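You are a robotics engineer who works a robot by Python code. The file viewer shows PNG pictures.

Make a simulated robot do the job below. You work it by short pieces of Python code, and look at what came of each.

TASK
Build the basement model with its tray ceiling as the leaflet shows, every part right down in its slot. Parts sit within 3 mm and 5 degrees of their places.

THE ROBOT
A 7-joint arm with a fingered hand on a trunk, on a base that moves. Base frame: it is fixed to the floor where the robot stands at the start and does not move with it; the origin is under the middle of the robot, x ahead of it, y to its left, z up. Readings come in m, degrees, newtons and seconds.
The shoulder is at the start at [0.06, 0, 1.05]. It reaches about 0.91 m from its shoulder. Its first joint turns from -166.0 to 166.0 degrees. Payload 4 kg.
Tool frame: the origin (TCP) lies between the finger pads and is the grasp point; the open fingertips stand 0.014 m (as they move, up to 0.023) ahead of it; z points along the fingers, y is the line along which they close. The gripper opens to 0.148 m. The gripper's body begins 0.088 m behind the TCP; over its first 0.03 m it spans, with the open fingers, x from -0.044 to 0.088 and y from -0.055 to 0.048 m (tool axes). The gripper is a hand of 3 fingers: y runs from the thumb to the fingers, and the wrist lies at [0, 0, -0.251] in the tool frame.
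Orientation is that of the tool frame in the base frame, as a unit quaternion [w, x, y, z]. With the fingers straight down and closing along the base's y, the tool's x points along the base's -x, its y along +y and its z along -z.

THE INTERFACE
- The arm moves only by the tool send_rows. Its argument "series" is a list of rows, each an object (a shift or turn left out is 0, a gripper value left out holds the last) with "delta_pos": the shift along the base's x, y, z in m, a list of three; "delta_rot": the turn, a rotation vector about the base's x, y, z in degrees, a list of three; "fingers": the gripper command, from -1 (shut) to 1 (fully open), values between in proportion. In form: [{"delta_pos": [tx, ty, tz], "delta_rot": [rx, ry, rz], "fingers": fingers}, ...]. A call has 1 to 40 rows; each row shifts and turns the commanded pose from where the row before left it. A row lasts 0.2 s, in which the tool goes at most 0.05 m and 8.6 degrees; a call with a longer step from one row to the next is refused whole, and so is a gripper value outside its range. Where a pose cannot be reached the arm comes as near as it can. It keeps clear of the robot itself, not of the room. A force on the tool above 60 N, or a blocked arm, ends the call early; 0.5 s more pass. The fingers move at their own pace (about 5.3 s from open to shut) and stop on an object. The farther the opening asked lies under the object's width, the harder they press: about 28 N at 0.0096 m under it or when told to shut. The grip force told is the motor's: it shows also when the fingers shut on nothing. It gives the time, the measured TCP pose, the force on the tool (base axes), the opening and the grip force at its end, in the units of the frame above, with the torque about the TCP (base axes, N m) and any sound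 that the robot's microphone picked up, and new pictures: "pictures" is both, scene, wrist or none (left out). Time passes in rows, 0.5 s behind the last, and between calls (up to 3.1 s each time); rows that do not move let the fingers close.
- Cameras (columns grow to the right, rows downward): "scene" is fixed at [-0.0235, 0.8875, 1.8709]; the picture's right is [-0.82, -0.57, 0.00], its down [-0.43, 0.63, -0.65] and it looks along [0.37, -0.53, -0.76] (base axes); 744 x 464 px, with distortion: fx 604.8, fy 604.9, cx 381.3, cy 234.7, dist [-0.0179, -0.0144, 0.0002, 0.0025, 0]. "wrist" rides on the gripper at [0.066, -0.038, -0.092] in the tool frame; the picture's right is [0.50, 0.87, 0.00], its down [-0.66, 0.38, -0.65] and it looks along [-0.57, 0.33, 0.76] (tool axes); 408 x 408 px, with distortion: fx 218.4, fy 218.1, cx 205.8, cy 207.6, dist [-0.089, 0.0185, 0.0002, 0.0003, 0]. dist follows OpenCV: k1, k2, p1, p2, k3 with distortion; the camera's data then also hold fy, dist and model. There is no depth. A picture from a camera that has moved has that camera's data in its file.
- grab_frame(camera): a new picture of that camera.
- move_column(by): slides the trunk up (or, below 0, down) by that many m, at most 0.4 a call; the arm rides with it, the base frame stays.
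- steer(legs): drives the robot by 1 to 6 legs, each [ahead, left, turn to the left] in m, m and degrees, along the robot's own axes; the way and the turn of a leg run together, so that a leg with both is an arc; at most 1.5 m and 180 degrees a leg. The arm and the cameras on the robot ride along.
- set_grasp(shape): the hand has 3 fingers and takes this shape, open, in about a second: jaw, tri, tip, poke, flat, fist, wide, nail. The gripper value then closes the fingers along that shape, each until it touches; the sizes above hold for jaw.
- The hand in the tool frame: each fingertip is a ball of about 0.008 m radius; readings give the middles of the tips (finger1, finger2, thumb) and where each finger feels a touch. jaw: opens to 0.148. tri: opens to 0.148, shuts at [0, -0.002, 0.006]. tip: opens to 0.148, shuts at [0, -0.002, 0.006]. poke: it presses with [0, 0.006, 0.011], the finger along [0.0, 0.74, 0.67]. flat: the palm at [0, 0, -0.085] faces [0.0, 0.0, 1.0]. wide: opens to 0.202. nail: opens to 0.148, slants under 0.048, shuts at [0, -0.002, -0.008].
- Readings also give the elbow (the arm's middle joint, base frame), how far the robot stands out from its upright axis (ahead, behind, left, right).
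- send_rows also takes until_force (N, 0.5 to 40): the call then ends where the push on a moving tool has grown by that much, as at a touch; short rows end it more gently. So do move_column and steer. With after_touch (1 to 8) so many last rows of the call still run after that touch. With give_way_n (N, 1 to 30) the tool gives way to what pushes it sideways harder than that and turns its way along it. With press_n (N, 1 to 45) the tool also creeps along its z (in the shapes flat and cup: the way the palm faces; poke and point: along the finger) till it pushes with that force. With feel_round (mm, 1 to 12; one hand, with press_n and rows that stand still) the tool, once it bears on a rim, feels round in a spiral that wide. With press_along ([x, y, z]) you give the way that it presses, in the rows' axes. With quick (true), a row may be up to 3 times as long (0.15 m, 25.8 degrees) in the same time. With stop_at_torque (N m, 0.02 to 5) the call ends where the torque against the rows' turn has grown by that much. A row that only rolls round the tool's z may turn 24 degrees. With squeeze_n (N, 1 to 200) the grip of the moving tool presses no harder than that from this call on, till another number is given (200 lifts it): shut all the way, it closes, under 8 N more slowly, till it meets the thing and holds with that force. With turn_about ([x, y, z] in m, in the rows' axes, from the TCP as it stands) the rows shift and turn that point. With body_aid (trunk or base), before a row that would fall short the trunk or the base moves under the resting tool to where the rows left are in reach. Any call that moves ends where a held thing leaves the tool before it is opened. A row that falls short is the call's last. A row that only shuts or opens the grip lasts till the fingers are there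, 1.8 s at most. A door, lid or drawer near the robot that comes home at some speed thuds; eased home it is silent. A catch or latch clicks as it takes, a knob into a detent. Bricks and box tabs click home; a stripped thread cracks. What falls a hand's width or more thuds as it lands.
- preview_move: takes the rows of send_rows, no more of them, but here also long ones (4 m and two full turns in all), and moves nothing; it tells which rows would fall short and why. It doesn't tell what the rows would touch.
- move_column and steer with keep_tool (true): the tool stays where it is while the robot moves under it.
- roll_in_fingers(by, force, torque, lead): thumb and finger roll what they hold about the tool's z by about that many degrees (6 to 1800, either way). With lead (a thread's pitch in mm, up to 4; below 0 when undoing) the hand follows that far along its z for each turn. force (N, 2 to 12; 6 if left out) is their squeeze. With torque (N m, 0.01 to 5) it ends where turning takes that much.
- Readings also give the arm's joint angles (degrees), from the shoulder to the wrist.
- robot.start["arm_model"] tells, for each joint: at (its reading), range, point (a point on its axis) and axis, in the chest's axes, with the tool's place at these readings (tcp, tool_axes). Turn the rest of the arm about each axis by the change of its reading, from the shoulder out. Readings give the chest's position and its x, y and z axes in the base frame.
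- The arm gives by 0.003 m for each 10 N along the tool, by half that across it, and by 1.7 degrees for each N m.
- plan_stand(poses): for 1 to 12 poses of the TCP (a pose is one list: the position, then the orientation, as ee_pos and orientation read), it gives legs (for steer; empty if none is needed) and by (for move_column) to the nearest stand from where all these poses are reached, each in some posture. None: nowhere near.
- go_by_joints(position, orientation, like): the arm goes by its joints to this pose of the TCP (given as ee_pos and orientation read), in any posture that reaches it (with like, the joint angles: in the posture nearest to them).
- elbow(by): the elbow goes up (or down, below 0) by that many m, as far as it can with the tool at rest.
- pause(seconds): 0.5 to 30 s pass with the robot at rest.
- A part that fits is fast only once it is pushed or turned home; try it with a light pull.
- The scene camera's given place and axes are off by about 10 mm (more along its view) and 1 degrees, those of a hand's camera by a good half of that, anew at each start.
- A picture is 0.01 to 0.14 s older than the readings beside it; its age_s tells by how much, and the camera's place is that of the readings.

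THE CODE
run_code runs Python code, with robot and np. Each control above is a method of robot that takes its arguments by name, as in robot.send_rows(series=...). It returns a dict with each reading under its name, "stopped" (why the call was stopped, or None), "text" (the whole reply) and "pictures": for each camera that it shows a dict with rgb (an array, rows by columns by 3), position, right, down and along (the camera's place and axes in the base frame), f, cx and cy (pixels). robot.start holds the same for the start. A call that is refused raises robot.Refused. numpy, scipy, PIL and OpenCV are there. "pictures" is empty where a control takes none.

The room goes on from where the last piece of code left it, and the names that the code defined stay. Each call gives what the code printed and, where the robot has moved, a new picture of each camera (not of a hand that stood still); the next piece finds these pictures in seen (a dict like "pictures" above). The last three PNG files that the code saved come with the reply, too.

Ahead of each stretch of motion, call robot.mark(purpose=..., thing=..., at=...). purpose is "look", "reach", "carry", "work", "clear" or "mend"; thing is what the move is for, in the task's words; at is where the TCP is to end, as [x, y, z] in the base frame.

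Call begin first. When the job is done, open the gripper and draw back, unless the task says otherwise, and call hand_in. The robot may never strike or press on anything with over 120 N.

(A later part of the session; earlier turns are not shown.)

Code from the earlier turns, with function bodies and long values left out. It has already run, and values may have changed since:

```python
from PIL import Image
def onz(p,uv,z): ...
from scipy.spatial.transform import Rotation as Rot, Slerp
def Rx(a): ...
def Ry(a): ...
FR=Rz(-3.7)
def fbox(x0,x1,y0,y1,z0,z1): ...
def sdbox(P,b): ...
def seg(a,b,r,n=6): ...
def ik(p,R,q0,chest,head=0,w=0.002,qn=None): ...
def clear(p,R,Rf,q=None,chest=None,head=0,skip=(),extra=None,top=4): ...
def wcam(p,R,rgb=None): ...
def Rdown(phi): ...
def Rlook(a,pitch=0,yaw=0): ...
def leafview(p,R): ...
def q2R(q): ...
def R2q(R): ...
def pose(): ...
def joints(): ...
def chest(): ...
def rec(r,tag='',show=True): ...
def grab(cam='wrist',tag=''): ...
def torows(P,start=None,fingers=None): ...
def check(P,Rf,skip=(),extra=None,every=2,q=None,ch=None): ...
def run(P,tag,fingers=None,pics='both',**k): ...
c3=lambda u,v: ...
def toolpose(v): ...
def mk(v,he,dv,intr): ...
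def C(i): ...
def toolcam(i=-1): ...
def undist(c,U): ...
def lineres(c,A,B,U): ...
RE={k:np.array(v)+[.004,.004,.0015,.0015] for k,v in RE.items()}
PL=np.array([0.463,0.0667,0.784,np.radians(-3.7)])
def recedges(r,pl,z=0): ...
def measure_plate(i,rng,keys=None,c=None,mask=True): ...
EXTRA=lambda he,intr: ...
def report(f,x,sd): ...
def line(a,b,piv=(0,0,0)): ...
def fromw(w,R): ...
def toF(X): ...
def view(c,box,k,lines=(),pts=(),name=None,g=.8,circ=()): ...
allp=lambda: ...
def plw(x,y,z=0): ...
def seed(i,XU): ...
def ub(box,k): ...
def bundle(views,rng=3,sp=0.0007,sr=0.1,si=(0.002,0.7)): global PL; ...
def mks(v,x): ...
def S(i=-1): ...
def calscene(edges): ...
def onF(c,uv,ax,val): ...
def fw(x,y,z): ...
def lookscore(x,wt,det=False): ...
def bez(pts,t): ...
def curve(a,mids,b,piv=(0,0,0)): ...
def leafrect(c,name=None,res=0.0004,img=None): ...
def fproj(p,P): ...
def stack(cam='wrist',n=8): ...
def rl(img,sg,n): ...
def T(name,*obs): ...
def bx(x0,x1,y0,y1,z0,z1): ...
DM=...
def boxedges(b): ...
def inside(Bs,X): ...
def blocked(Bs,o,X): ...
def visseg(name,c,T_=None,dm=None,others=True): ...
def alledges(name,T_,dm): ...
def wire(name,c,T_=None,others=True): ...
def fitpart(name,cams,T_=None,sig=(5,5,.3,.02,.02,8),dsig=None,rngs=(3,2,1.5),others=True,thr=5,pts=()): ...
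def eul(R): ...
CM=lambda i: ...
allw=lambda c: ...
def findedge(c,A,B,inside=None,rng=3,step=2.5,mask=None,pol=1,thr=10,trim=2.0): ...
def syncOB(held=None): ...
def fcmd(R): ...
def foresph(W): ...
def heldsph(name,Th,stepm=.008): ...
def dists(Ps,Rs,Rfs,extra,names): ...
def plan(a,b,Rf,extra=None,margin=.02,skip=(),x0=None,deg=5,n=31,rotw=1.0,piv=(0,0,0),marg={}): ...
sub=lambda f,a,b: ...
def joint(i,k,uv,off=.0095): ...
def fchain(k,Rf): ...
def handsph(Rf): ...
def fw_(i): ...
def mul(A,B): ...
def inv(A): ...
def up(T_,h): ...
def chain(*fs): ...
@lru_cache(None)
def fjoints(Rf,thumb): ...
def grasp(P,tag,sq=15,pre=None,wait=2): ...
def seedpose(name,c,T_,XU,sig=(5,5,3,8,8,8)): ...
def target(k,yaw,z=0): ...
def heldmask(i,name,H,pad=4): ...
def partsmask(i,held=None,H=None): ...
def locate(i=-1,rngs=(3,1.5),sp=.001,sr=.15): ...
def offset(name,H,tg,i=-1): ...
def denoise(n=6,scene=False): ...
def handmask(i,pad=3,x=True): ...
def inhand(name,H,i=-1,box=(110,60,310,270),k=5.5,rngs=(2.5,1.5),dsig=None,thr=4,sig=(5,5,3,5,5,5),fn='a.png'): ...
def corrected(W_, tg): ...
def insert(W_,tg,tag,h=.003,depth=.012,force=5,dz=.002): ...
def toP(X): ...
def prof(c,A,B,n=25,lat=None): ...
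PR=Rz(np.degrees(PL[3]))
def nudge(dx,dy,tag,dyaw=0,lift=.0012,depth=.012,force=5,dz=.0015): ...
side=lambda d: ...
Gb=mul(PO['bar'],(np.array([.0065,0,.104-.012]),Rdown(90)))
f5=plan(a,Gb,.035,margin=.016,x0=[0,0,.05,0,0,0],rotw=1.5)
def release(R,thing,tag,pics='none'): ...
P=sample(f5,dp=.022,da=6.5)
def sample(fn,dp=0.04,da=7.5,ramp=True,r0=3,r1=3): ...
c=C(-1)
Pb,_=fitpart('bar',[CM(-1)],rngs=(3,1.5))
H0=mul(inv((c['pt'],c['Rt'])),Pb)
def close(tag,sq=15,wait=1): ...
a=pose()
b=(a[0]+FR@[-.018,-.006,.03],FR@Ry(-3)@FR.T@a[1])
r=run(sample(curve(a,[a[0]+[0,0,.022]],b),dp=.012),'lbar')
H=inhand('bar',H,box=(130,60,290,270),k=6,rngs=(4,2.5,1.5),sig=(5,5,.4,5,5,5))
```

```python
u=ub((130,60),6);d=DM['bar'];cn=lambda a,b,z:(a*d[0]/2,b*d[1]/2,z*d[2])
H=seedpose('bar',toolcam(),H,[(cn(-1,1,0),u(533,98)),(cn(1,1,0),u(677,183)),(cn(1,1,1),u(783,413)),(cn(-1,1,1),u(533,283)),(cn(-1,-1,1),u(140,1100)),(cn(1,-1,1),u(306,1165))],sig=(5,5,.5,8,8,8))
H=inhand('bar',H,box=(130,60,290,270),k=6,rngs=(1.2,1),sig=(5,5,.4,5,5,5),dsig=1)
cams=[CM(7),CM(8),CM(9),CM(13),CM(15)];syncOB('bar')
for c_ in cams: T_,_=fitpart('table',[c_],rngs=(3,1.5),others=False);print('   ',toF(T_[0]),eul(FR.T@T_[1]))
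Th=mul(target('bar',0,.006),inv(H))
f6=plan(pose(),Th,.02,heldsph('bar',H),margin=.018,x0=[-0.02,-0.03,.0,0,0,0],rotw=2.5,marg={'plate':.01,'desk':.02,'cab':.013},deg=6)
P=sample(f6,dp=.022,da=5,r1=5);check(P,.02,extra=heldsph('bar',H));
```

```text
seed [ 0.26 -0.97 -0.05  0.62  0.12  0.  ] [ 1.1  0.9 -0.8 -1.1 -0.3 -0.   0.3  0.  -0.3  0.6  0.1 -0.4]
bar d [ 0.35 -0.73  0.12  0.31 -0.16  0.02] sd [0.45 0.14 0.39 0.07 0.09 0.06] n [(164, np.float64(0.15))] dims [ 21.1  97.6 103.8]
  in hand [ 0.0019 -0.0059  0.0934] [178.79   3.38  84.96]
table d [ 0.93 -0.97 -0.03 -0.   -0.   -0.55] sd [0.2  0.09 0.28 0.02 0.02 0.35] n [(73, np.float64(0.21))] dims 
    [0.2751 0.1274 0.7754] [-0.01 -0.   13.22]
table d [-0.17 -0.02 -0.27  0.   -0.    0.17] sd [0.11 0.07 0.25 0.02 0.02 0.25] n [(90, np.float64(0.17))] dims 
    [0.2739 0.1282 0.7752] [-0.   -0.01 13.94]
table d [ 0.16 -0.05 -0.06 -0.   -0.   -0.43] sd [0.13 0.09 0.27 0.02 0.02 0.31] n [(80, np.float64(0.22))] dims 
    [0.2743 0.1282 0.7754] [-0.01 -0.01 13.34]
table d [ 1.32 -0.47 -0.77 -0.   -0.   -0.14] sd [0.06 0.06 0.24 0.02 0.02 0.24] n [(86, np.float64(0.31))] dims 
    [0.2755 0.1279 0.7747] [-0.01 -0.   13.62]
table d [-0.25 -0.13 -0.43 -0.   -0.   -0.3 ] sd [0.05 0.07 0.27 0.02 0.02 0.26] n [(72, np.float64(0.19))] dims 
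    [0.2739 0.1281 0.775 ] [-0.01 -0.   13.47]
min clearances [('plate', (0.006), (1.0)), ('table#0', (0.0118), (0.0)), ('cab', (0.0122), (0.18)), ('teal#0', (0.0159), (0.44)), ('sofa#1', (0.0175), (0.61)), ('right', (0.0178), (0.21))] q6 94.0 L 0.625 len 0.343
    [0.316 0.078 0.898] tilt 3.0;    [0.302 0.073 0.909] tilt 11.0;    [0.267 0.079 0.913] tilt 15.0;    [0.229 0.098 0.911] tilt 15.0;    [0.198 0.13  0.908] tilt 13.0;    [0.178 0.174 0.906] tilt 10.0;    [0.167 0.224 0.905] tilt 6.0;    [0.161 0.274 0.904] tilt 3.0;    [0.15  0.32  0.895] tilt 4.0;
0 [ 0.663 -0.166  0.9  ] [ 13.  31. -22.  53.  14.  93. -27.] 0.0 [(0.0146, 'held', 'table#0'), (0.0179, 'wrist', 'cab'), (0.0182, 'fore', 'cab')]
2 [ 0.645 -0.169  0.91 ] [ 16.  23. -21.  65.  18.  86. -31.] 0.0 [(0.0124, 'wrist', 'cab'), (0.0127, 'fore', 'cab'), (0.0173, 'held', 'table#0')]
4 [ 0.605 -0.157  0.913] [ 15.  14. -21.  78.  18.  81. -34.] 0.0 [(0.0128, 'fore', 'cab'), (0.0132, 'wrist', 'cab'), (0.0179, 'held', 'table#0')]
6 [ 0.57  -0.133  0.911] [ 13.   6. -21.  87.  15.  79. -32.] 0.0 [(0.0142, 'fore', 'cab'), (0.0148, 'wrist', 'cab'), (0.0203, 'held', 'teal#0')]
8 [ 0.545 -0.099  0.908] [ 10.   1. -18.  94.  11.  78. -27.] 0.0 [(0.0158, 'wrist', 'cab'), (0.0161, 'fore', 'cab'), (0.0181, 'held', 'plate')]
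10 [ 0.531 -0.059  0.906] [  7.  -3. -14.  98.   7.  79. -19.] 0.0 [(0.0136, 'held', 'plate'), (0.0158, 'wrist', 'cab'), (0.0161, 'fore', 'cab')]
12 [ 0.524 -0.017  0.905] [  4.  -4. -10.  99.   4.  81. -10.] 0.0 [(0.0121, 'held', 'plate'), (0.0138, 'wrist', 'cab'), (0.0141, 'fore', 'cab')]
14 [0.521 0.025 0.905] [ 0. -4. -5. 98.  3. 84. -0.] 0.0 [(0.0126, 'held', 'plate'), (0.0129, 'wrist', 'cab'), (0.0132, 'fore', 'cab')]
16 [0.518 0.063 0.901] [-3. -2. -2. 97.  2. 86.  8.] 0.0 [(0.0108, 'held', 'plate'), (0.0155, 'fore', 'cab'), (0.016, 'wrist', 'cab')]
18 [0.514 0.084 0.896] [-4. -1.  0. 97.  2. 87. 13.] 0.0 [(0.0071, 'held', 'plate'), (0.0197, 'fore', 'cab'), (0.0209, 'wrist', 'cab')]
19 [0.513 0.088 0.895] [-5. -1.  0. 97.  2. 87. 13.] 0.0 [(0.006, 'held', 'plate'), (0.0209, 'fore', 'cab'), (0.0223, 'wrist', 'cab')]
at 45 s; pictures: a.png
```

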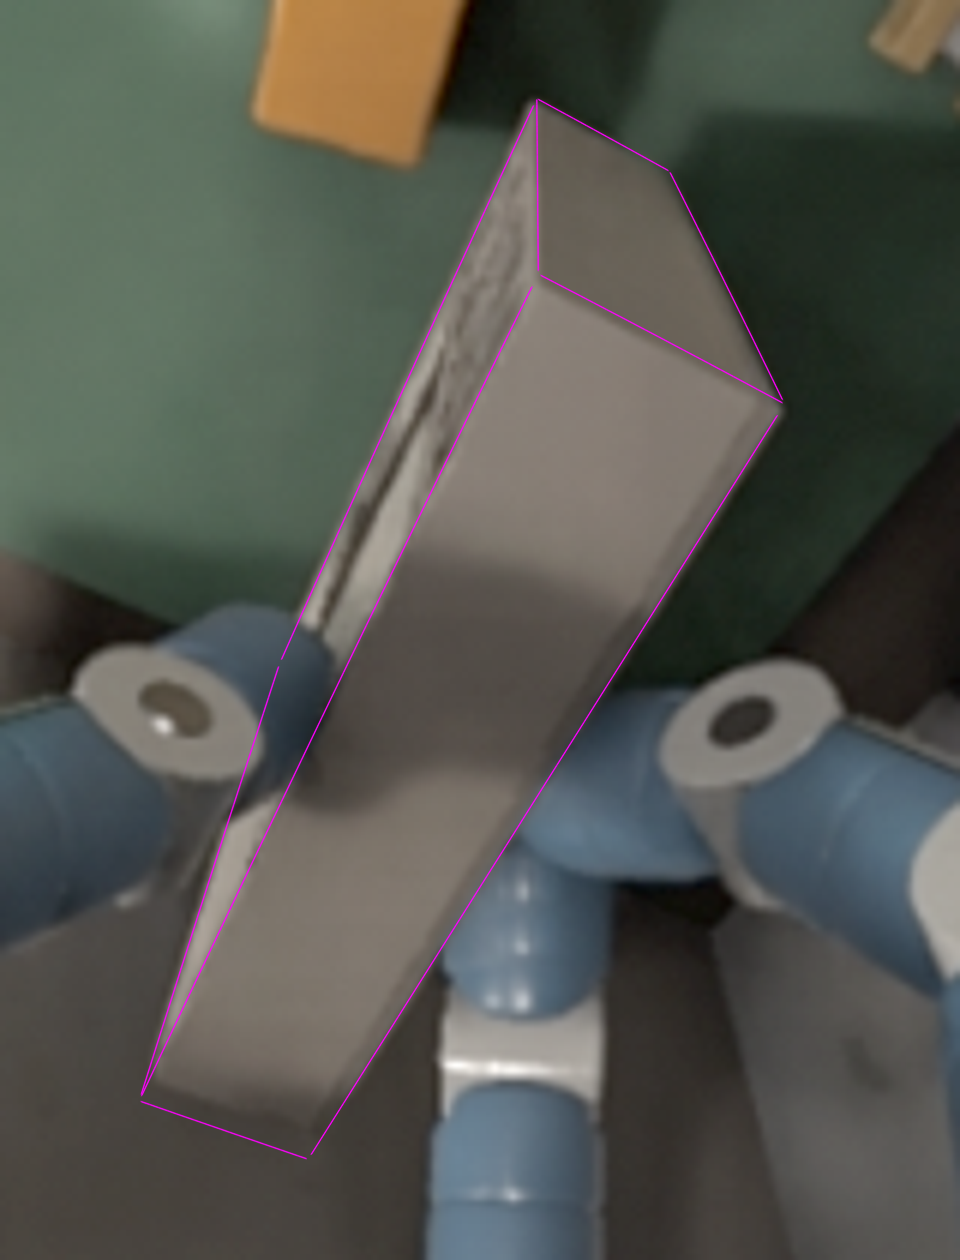

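```python
r=run(P,'hbar');denoise(5,True)
H=inhand('bar',H,box=(130,60,290,270),k=6,rngs=(3,1.5,1),sig=(5,5,.4,5,5,5),fn=None);partsmask(-1,'bar',H);locate();W_=offset('bar',H,target('bar',0))
def two(c,box,k,lines,name,g=1): Image.fromarray(np.hstack([view(c,box,k,g=g),view(c,box,k,lines,g=g)])).save(name)
c=C(-1);two(c,(145,60,275,265),5.5,recedges(RE['bar'],PL)+wire('bar',c,W_,False),'a.png');two(S(-1),(345,160,415,250),9,wire('bar',S(-1),W_,False)+recedges(RE['bar'],PL),'b.png',.8)
```

```text
| hbar W16 S16 time: 49.2; ee_pos: [0.5117, 0.0869, 0.8973]; orientation: [-0.026, 0.757, 0.653, -0.011]; ft_force: [-0.4, -1.6, 5.4]; ft_torque: [-0.01, -0.04, -0.03]; width: 0.0226; grip_force: 14.8; fingertips: [[0.0086, 0.0065, 0.002], [-0.0018, 0.0057, 0.0041], [-0.0002, -0.0261, 0.0048]]; touch: [-, [0.0006, 0.003, 0.0047], [-0.0004, -0.0203, 0.0064]]; joint angles: [-4.3, -1.4, 0.7, 97.1, 1.8, 87.0, 13.2]; joints allow a turn about the tool's z of: [150.0, -180.0]
bar d [ 2.36 -2.36 -0.79  0.93  1.47  0.57] sd [0.1  0.08 0.25 0.06 0.06 0.06] n [(140, np.float64(0.3))] dims 
  in hand [ 0.0043 -0.0083  0.0926] [-179.66    2.58   85.62]
locate 16 280 0.12 [-0.12 -0.78 -1.01] [0.06 0.   0.07]
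off target (plate axes, mm) [-1.67  2.07  8.35] deg [ 1.76  0.33 -0.7 ]
at 49 s; pictures: scene, wrist, a.png, b.png
```

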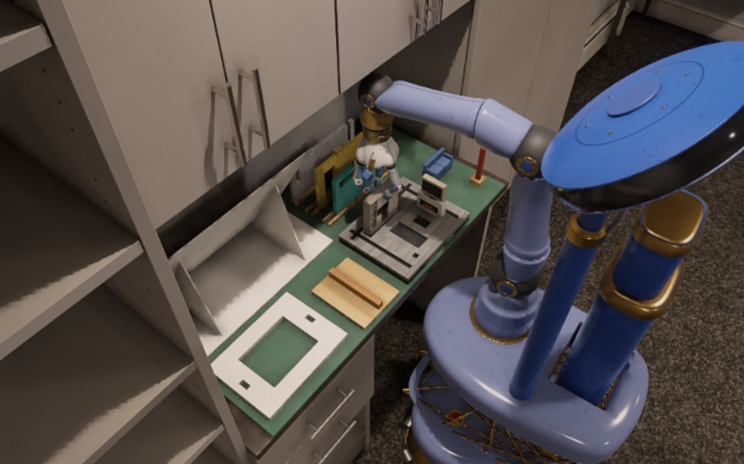

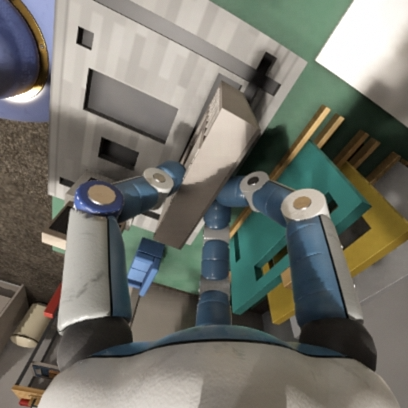

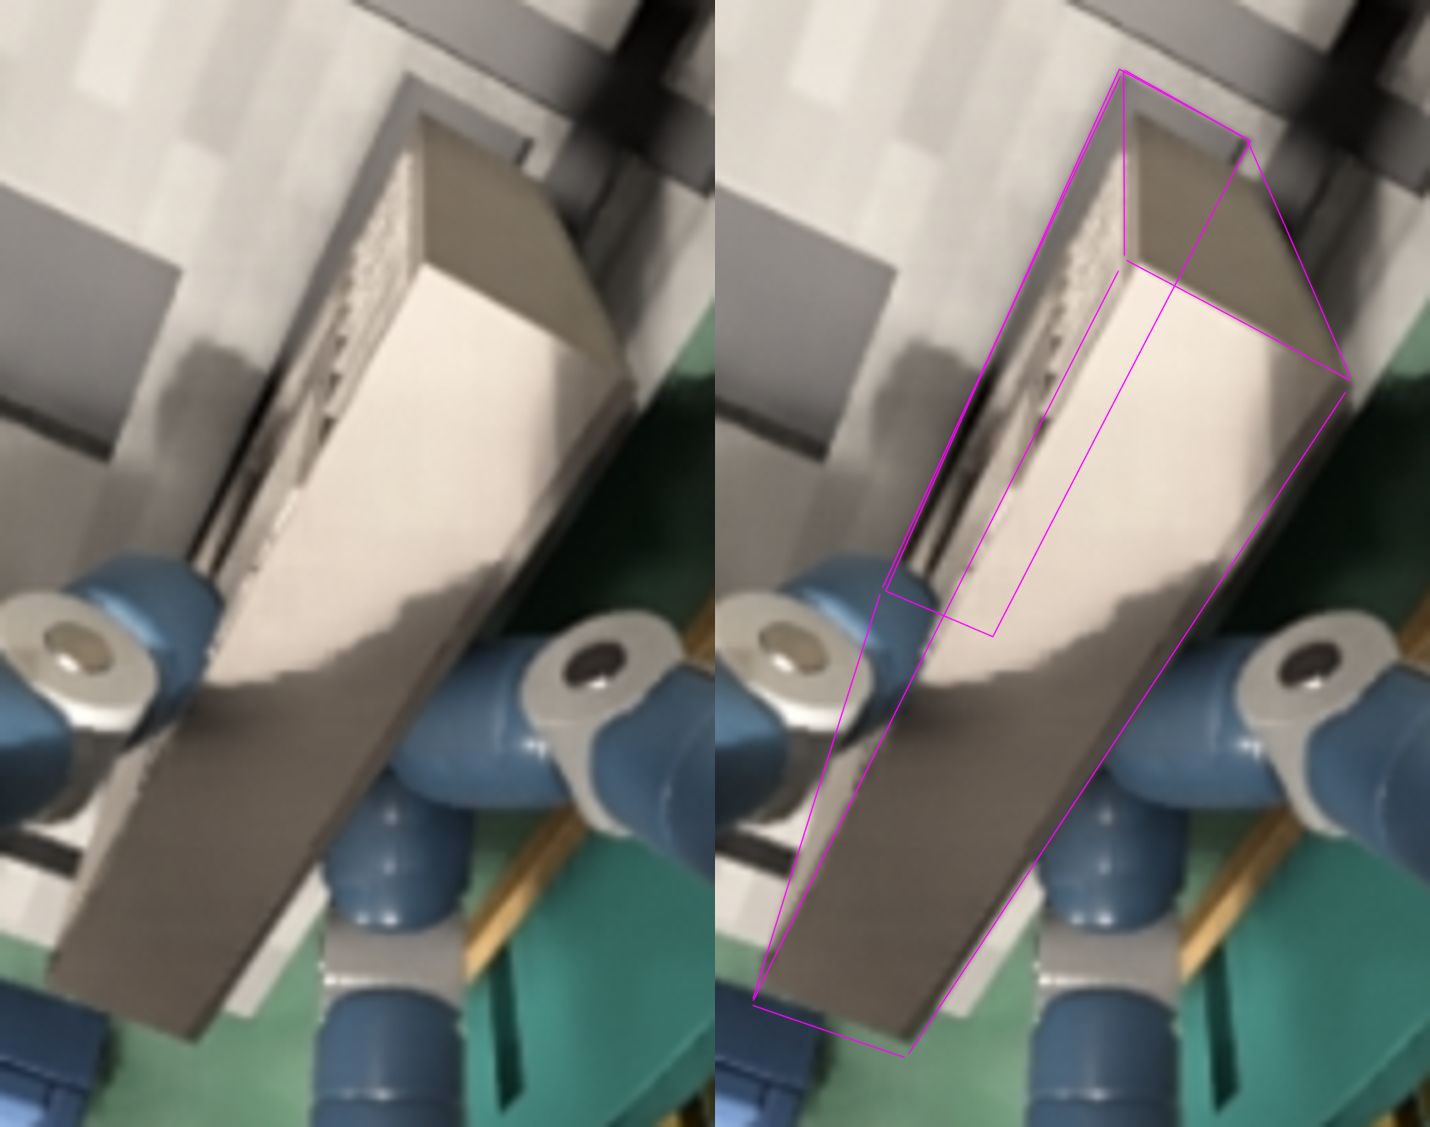

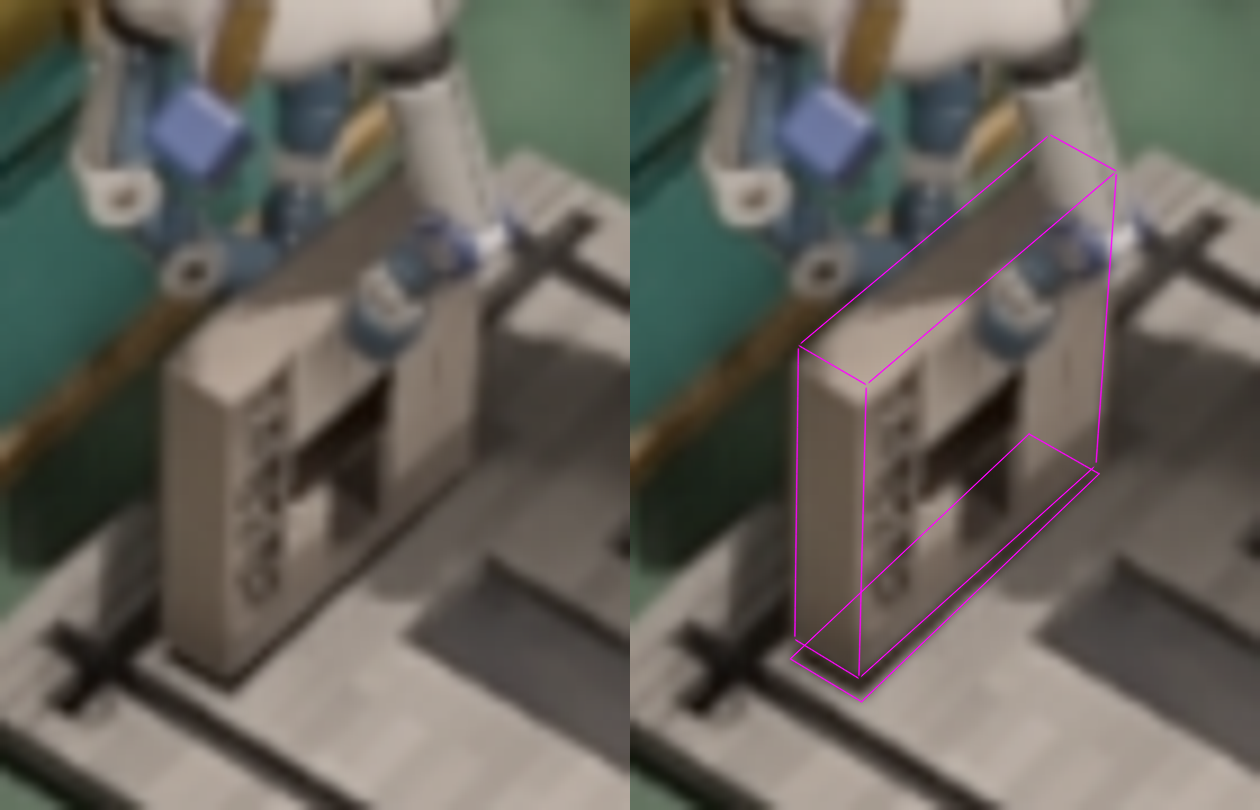

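```python
u=ub((145,60),5.5)
H=seedpose('bar',toolcam(),(np.array([0.0019,-0.0059,0.0934]),H[1]),[(cn(-1,1,0),u(420,108)),(cn(1,1,0),u(548,181)),(cn(1,1,1),u(639,388)),(cn(-1,1,1),u(424,262)),(cn(-1,-1,1),u(43,987)),(cn(1,-1,1),u(194,1045))],sig=(8,8,.7,8,8,8))
H=inhand('bar',H,rngs=(1.2,1),sig=(5,5,.4,5,5,5),fn=None,dsig=.4);partsmask(-1,'bar',H);locate();W_=offset('bar',H,target('bar',0))
print([(toP(W_[0]+W_[1]@cn(a,b,0))*1e3).round(1) for a in(-1,1) for b in(-1,1)],RE['bar']*1e3)
c=C(-1);two(c,(145,60,275,265),5.5,recedges(RE['bar'],PL)+wire('bar',c,W_,False),'a.png');two(S(-1),(345,160,415,250),9,wire('bar',S(-1),W_,False)+recedges(RE['bar'],PL),'b.png',.8)
r=rec(robot.pause(seconds=.5),'p')
```

```text
seed [-1.21  2.65  2.43 -2.05 -1.42  1.01] [ 1.4 -0.2 -0.6 -0.9  0.1 -0.5  0.1  0.1 -0.4  1.3 -0.5  1.3]
bar d [-0.72 -0.51  0.51  0.27 -0.34  0.46] sd [0.22 0.12 0.33 0.06 0.07 0.06] n [(156, np.float64(0.19))] dims [ 21.4  98.3 103.6]
  in hand [-0.     -0.0038  0.0963] [178.46   4.24  86.97]
locate 16 303 0.11 [-0.09 -0.8  -1.01] [0.07 0.01 0.06]
off target (plate axes, mm) [ 2.28 -2.56  4.26] deg [-0.21 -1.28 -2.09]
[array([ 36.9, -17.8,   4.2]), array([40.5, 81.1,  3.9]), array([ 57.9, -18.6,   4.7]), array([61.5, 80.3,  4.3])] [ 35.2754  58.5473 -16.8447  84.4302]
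| p W16 S16 time: 49.7; ee_pos: [0.5116, 0.0869, 0.8972]; orientation: [-0.026, 0.757, 0.653, -0.01]; ft_force: [0.7, -0.6, 5.6]; mean force: [0.29, -1.7, 6.21]; ft_torque: [-0.03, 0.0, 0.04]; width: 0.0224; grip_force: 14.9; fingertips: [[0.0086, 0.0065, 0.002], [-0.0018, 0.0057, 0.0041], [-0.0002, -0.0261, 0.0048]]; touch: [-, [-0.0006, 0.0028, 0.0051], [0.0006, -0.0216, 0.0058]]; joint angles: [-4.3, -1.5, 0.6, 97.1, 1.9, 87.0, 13.2]
at 50 s; pictures: scene, wrist, a.png, b.png
```

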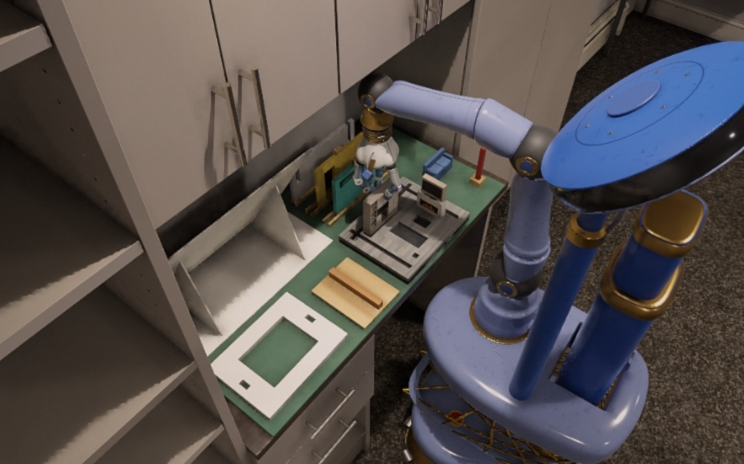

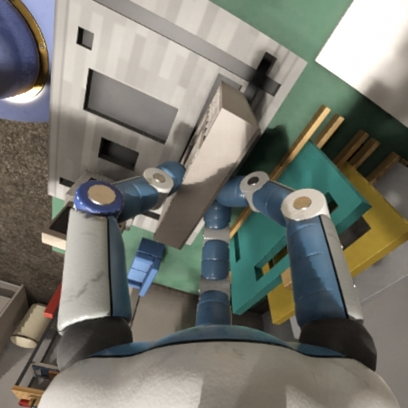

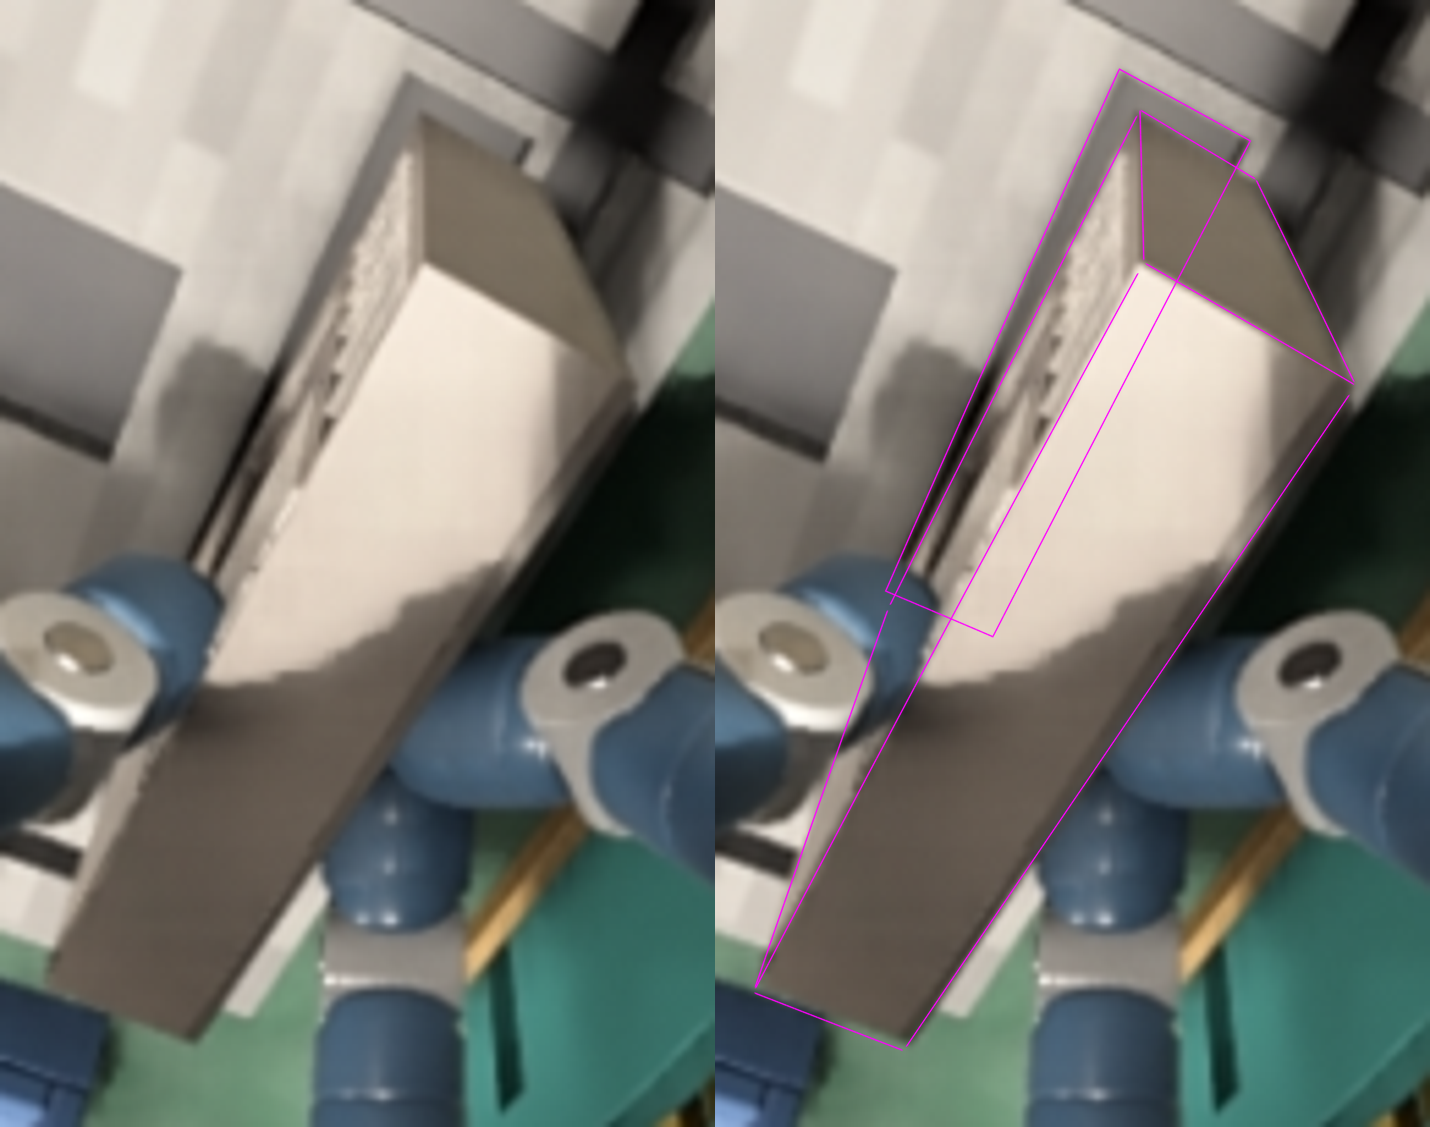

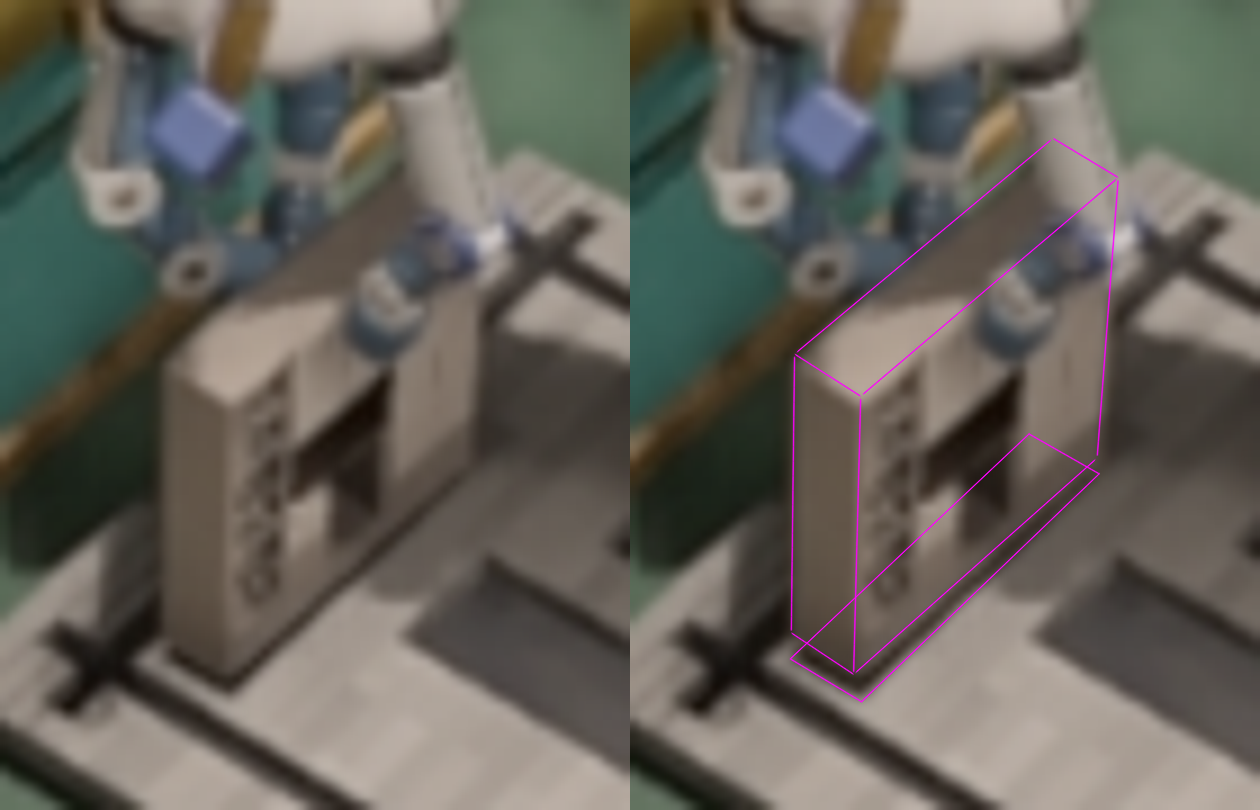

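```python
for zs_ in (3,):
    H=inhand('bar',(H[0]+[-.001,.001,.004],H[1]),rngs=(1.5,1.2,1),sig=(5,5,zs_,5,5,5),fn=None,dsig=.15);W_=offset('bar',H,target('bar',0))
print([(toP(W_[0]+W_[1]@cn(a,b,0))*1e3).round(1) for a in(-1,1) for b in(-1,1)],RE['bar']*1e3)
c=C(-1)
for uv in [(420,108),(548,181),(192,560)]: print(uv,(toP(onz(c,u(*uv),PL[2]))*1e3).round(2))
H15=inhand('bar',(np.array([0.0019,-0.0059,0.0934]),Rot.from_euler('xyz',[178.79,3.38,84.96],degrees=True).as_matrix()),i=15,rngs=(1.5,1.2,1),sig=(5,5,3,5,5,5),fn=None,dsig=.15)
H13=inhand('bar',(H0[0]+[0,.0007,0],H0[1]),i=13,rngs=(1.5,1.2,1),sig=(5,5,3,5,5,5),fn=None,dsig=.15)
two(S(-1),(345,160,415,250),9,wire('bar',S(-1),W_,False)+recedges(RE['bar'],PL),'b.png',.8)
Image.fromarray(np.hstack([view(toolcam(i),(145,60,275,265),3.6,g=.6) for i in (14,15,16)])).save('a.png')
```

```text
bar d [ 0.76 -1.22 -4.96 -0.03 -0.12 -0.13] sd [0.16 0.12 0.4  0.05 0.07 0.06] n [(151, np.float64(0.17))] dims [ 21.1  99.  104. ]
  in hand [-0.0003 -0.004   0.0954] [178.34   4.26  86.83]
off target (plate axes, mm) [ 2.09 -2.8   5.23] deg [-0.32 -1.3  -1.96]
[array([ 36.8, -18.1,   5.2]), array([40.2, 80.8,  4.7]), array([ 57.8, -18.8,   5.7]), array([61.2, 80.1,  5.2])] [ 35.2754  58.5473 -16.8447  84.4302]
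(420, 108) [40.07 80.58  0.  ]
(548, 181) [63.5  80.15  0.  ]
(192, 560) [36.75 -8.68  0.  ]
bar d [-0.66  0.11  0.41  0.02  0.01 -0.04] sd [0.14 0.16 0.69 0.05 0.06 0.06] n [(161, np.float64(0.14))] dims [ 21.1  99.  104. ]
  in hand [ 0.0012 -0.0058  0.0938] [178.8    3.36  84.92]
bar d [-0.1  -0.4   1.02 -0.05  0.21  0.02] sd [0.17 0.11 0.44 0.05 0.07 0.06] n [(193, np.float64(0.19))] dims [ 21.  99. 104.]
  in hand [-0.0005 -0.0076  0.0948] [-179.85   -0.17   89.62]
at 50 s; pictures: b.png, a.png
```

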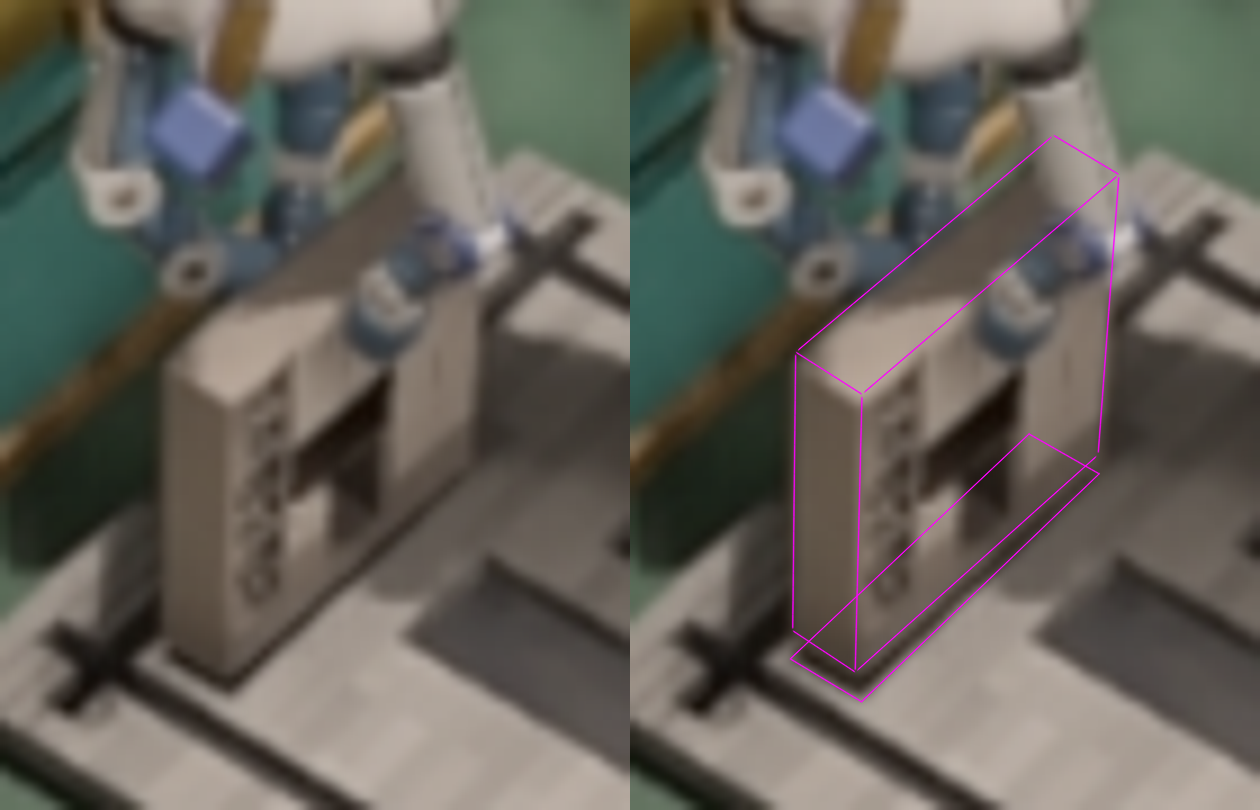

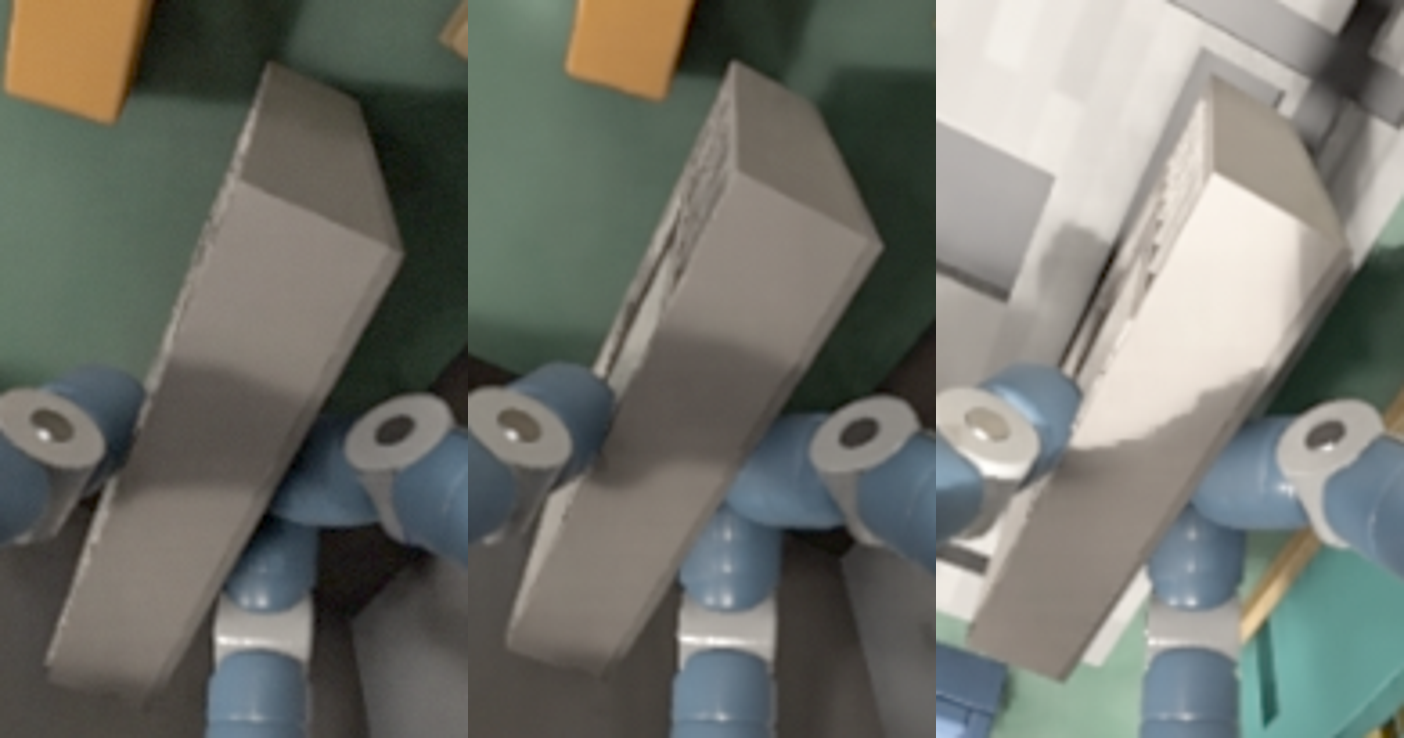

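```python
tg=target('bar',0);W2=(W_[0]+PR@[.0003,-.0002,0],W_[1])
a=pose();b=corrected(W2,up(tg,.0065));print(b[0]-a[0])
rows=torows([up(a,.003)]+sample(line(up(a,.003),up(b,.002)),dp=.002,da=1,ramp=False))+[{},{},{}]
r=rec(robot.send_rows(series=rows,pictures='both'),'hbar2');denoise(4,True)
H=inhand('bar',H,rngs=(2,1.2,1),sig=(5,5,1,5,5,5),fn=None);partsmask(-1,'bar',H);locate();W_=offset('bar',H,tg)
print([(toP(W_[0]+W_[1]@cn(a,b,0))*1e3).round(1) for a in(-1,1) for b in(-1,1)],RE['bar']*1e3)
c=C(-1);two(c,(145,60,275,265),5.5,recedges(RE['bar'],PL)+wire('bar',c,W_,False),'a.png');two(S(-1),(345,160,415,250),9,wire('bar',S(-1),W_,False)+recedges(RE['bar'],PL),'b.png',.8)
```

```text
[0.     0.0028 0.001 ]
| hbar2 W17 S17 time: 51.2; ee_pos: [0.5129, 0.0896, 0.8974]; orientation: [-0.035, 0.745, 0.666, -0.018]; ft_force: [0.2, 0.3, -1.1]; mean force: [0.08, 0.05, -0.48]; ft_torque: [-0.02, -0.01, 0.01]; width: 0.0225; grip_force: 14.8; fingertips: [[0.0081, 0.0062, 0.0021], [-0.0018, 0.0057, 0.0041], [-0.0002, -0.0261, 0.0048]]; touch: [-, [-0.0006, 0.003, 0.0057], [-0.0001, -0.0205, 0.0059]]; joint angles: [-4.4, -0.3, 0.8, 95.7, 2.1, 88.7, 11.4]; joints allow a turn about the tool's z of: [160.0, -180.0]
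bar d [ 0.04 -0.46  0.22  0.28  0.15  0.43] sd [0.1  0.1  0.18 0.06 0.05 0.06] n [(156, np.float64(0.16))] dims 
  in hand [-0.0002 -0.0044  0.0956] [178.5    3.99  87.27]
locate 17 286 0.11 [-0.46 -0.31 -0.23] [0.05 0.01 0.01]
off target (plate axes, mm) [-0.62  0.1   5.84] deg [-0.02  0.47 -0.34]
[array([ 35.5, -15.5,   6. ]), array([36.1, 83.5,  5.9]), array([ 56.5, -15.7,   5.8]), array([57.1, 83.3,  5.7])] [ 35.2754  58.5473 -16.8447  84.4302]
at 51 s; pictures: scene, wrist, a.png, b.png
```

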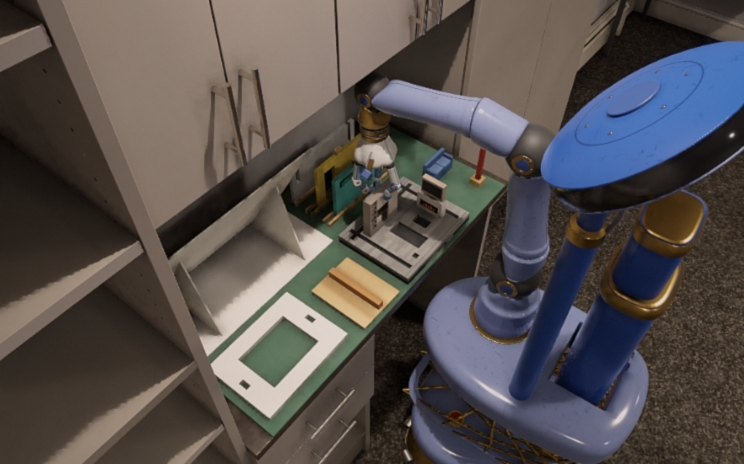

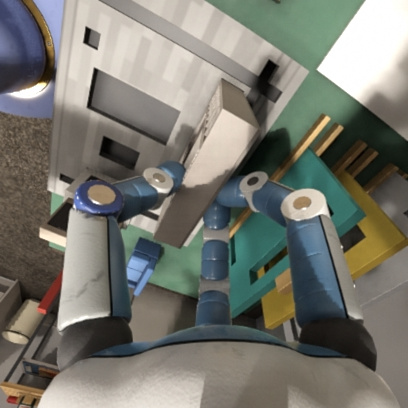

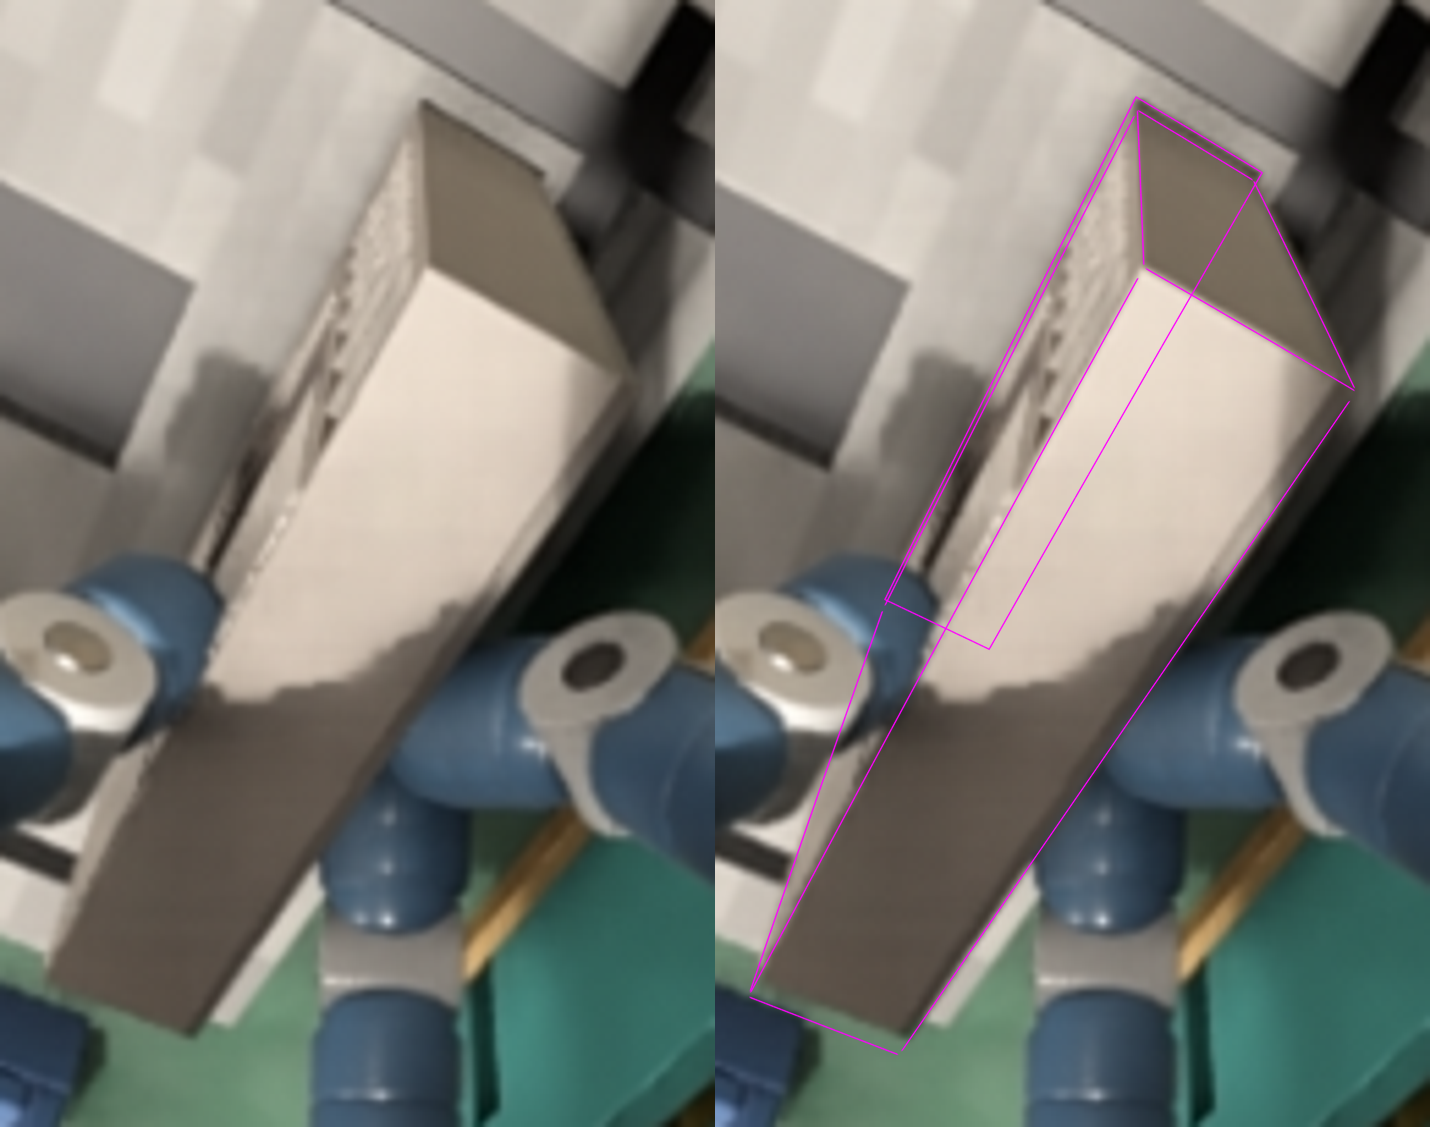

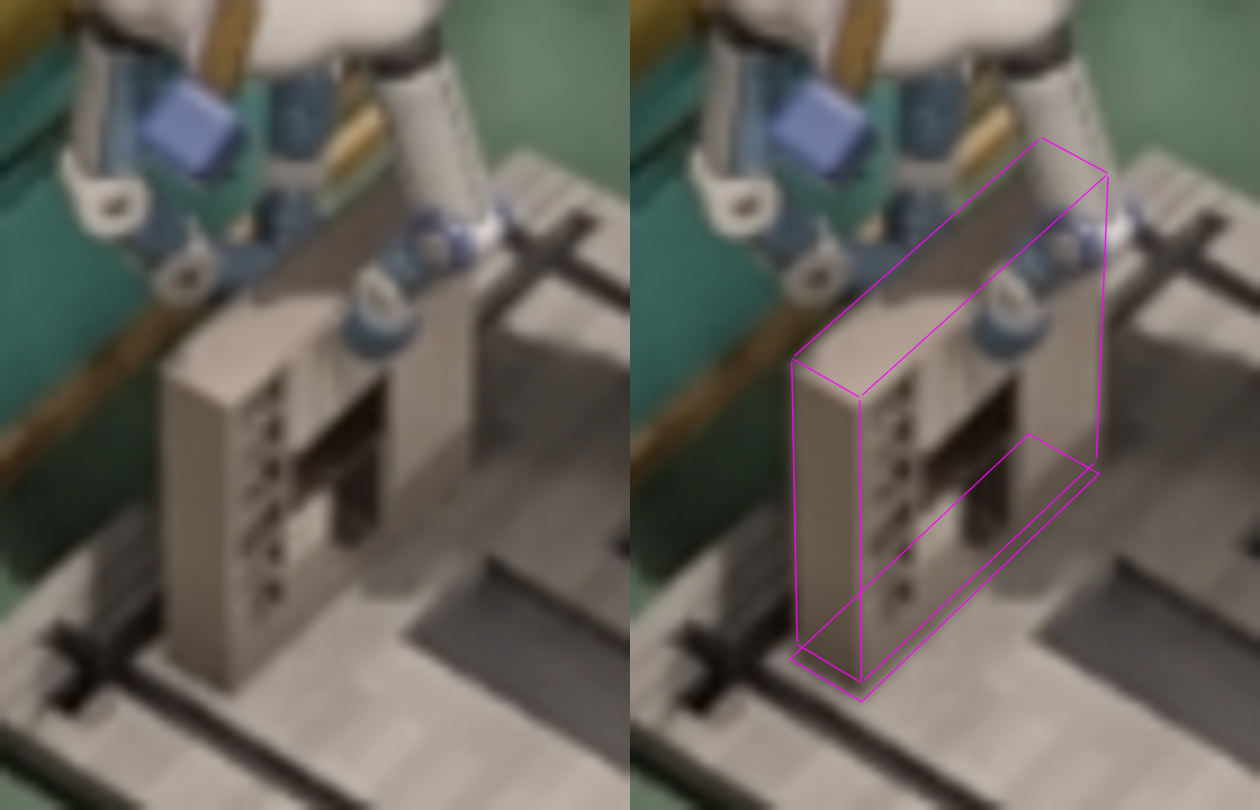

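```python
r=nudge(-.3,.2,'ibar',dyaw=.3,lift=.0003,depth=.014)
H=inhand('bar',H,rngs=(2,1.2,1),sig=(5,5,1,5,5,5),fn=None);partsmask(-1,'bar',H);locate();W_=offset('bar',H,tg)
c=C(-1);two(c,(145,60,275,265),5,recedges(RE['bar'],PL),'a.png');two(S(-1),(345,160,415,250),9,wire('bar',S(-1),target('bar',0,-.01),False),'b.png',.8)
```

```text
| ibar W18 S18 time: 54.3; ee_pos: [0.5129, 0.0905, 0.8871]; orientation: [-0.035, 0.745, 0.666, -0.018]; ft_force: [0.4, 0.5, 1.7]; ft_torque: [0.01, -0.02, 0.04]; width: 0.0223; grip_force: 15.6; fingertips: [[0.0081, 0.0062, 0.0021], [-0.0028, 0.0066, 0.0052], [-0.0002, -0.0261, 0.0048]]; touch: [-, [-0.0011, 0.0022, 0.0058], [-0.0002, -0.0209, 0.0051]]; joint angles: [-4.5, -0.2, 0.9, 97.5, 2.1, 86.8, 11.5]; joints allow a turn about the tool's z of: [160.0, -180.0]; stopped in row 12: the force on the tool changed by as much as was asked; the commanded pose now lies on the row's line, as far along as the tool got
went down (mm) 10.3
bar d [-0.73  0.62  0.93 -0.39 -0.25  0.19] sd [0.11 0.1  0.16 0.06 0.06 0.06] n [(154, np.float64(0.24))] dims 
  in hand [-0.001  -0.0038  0.0965] [178.23   4.36  87.44]
locate 18 287 0.1 [-0.2  -0.16 -0.83] [0.03 0.02 0.1 ]
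off target (plate axes, mm) [ 0.29  0.72 -5.63] deg [-0.27  0.01 -0.45]
at 54 s; pictures: scene, wrist, a.png, b.png
```

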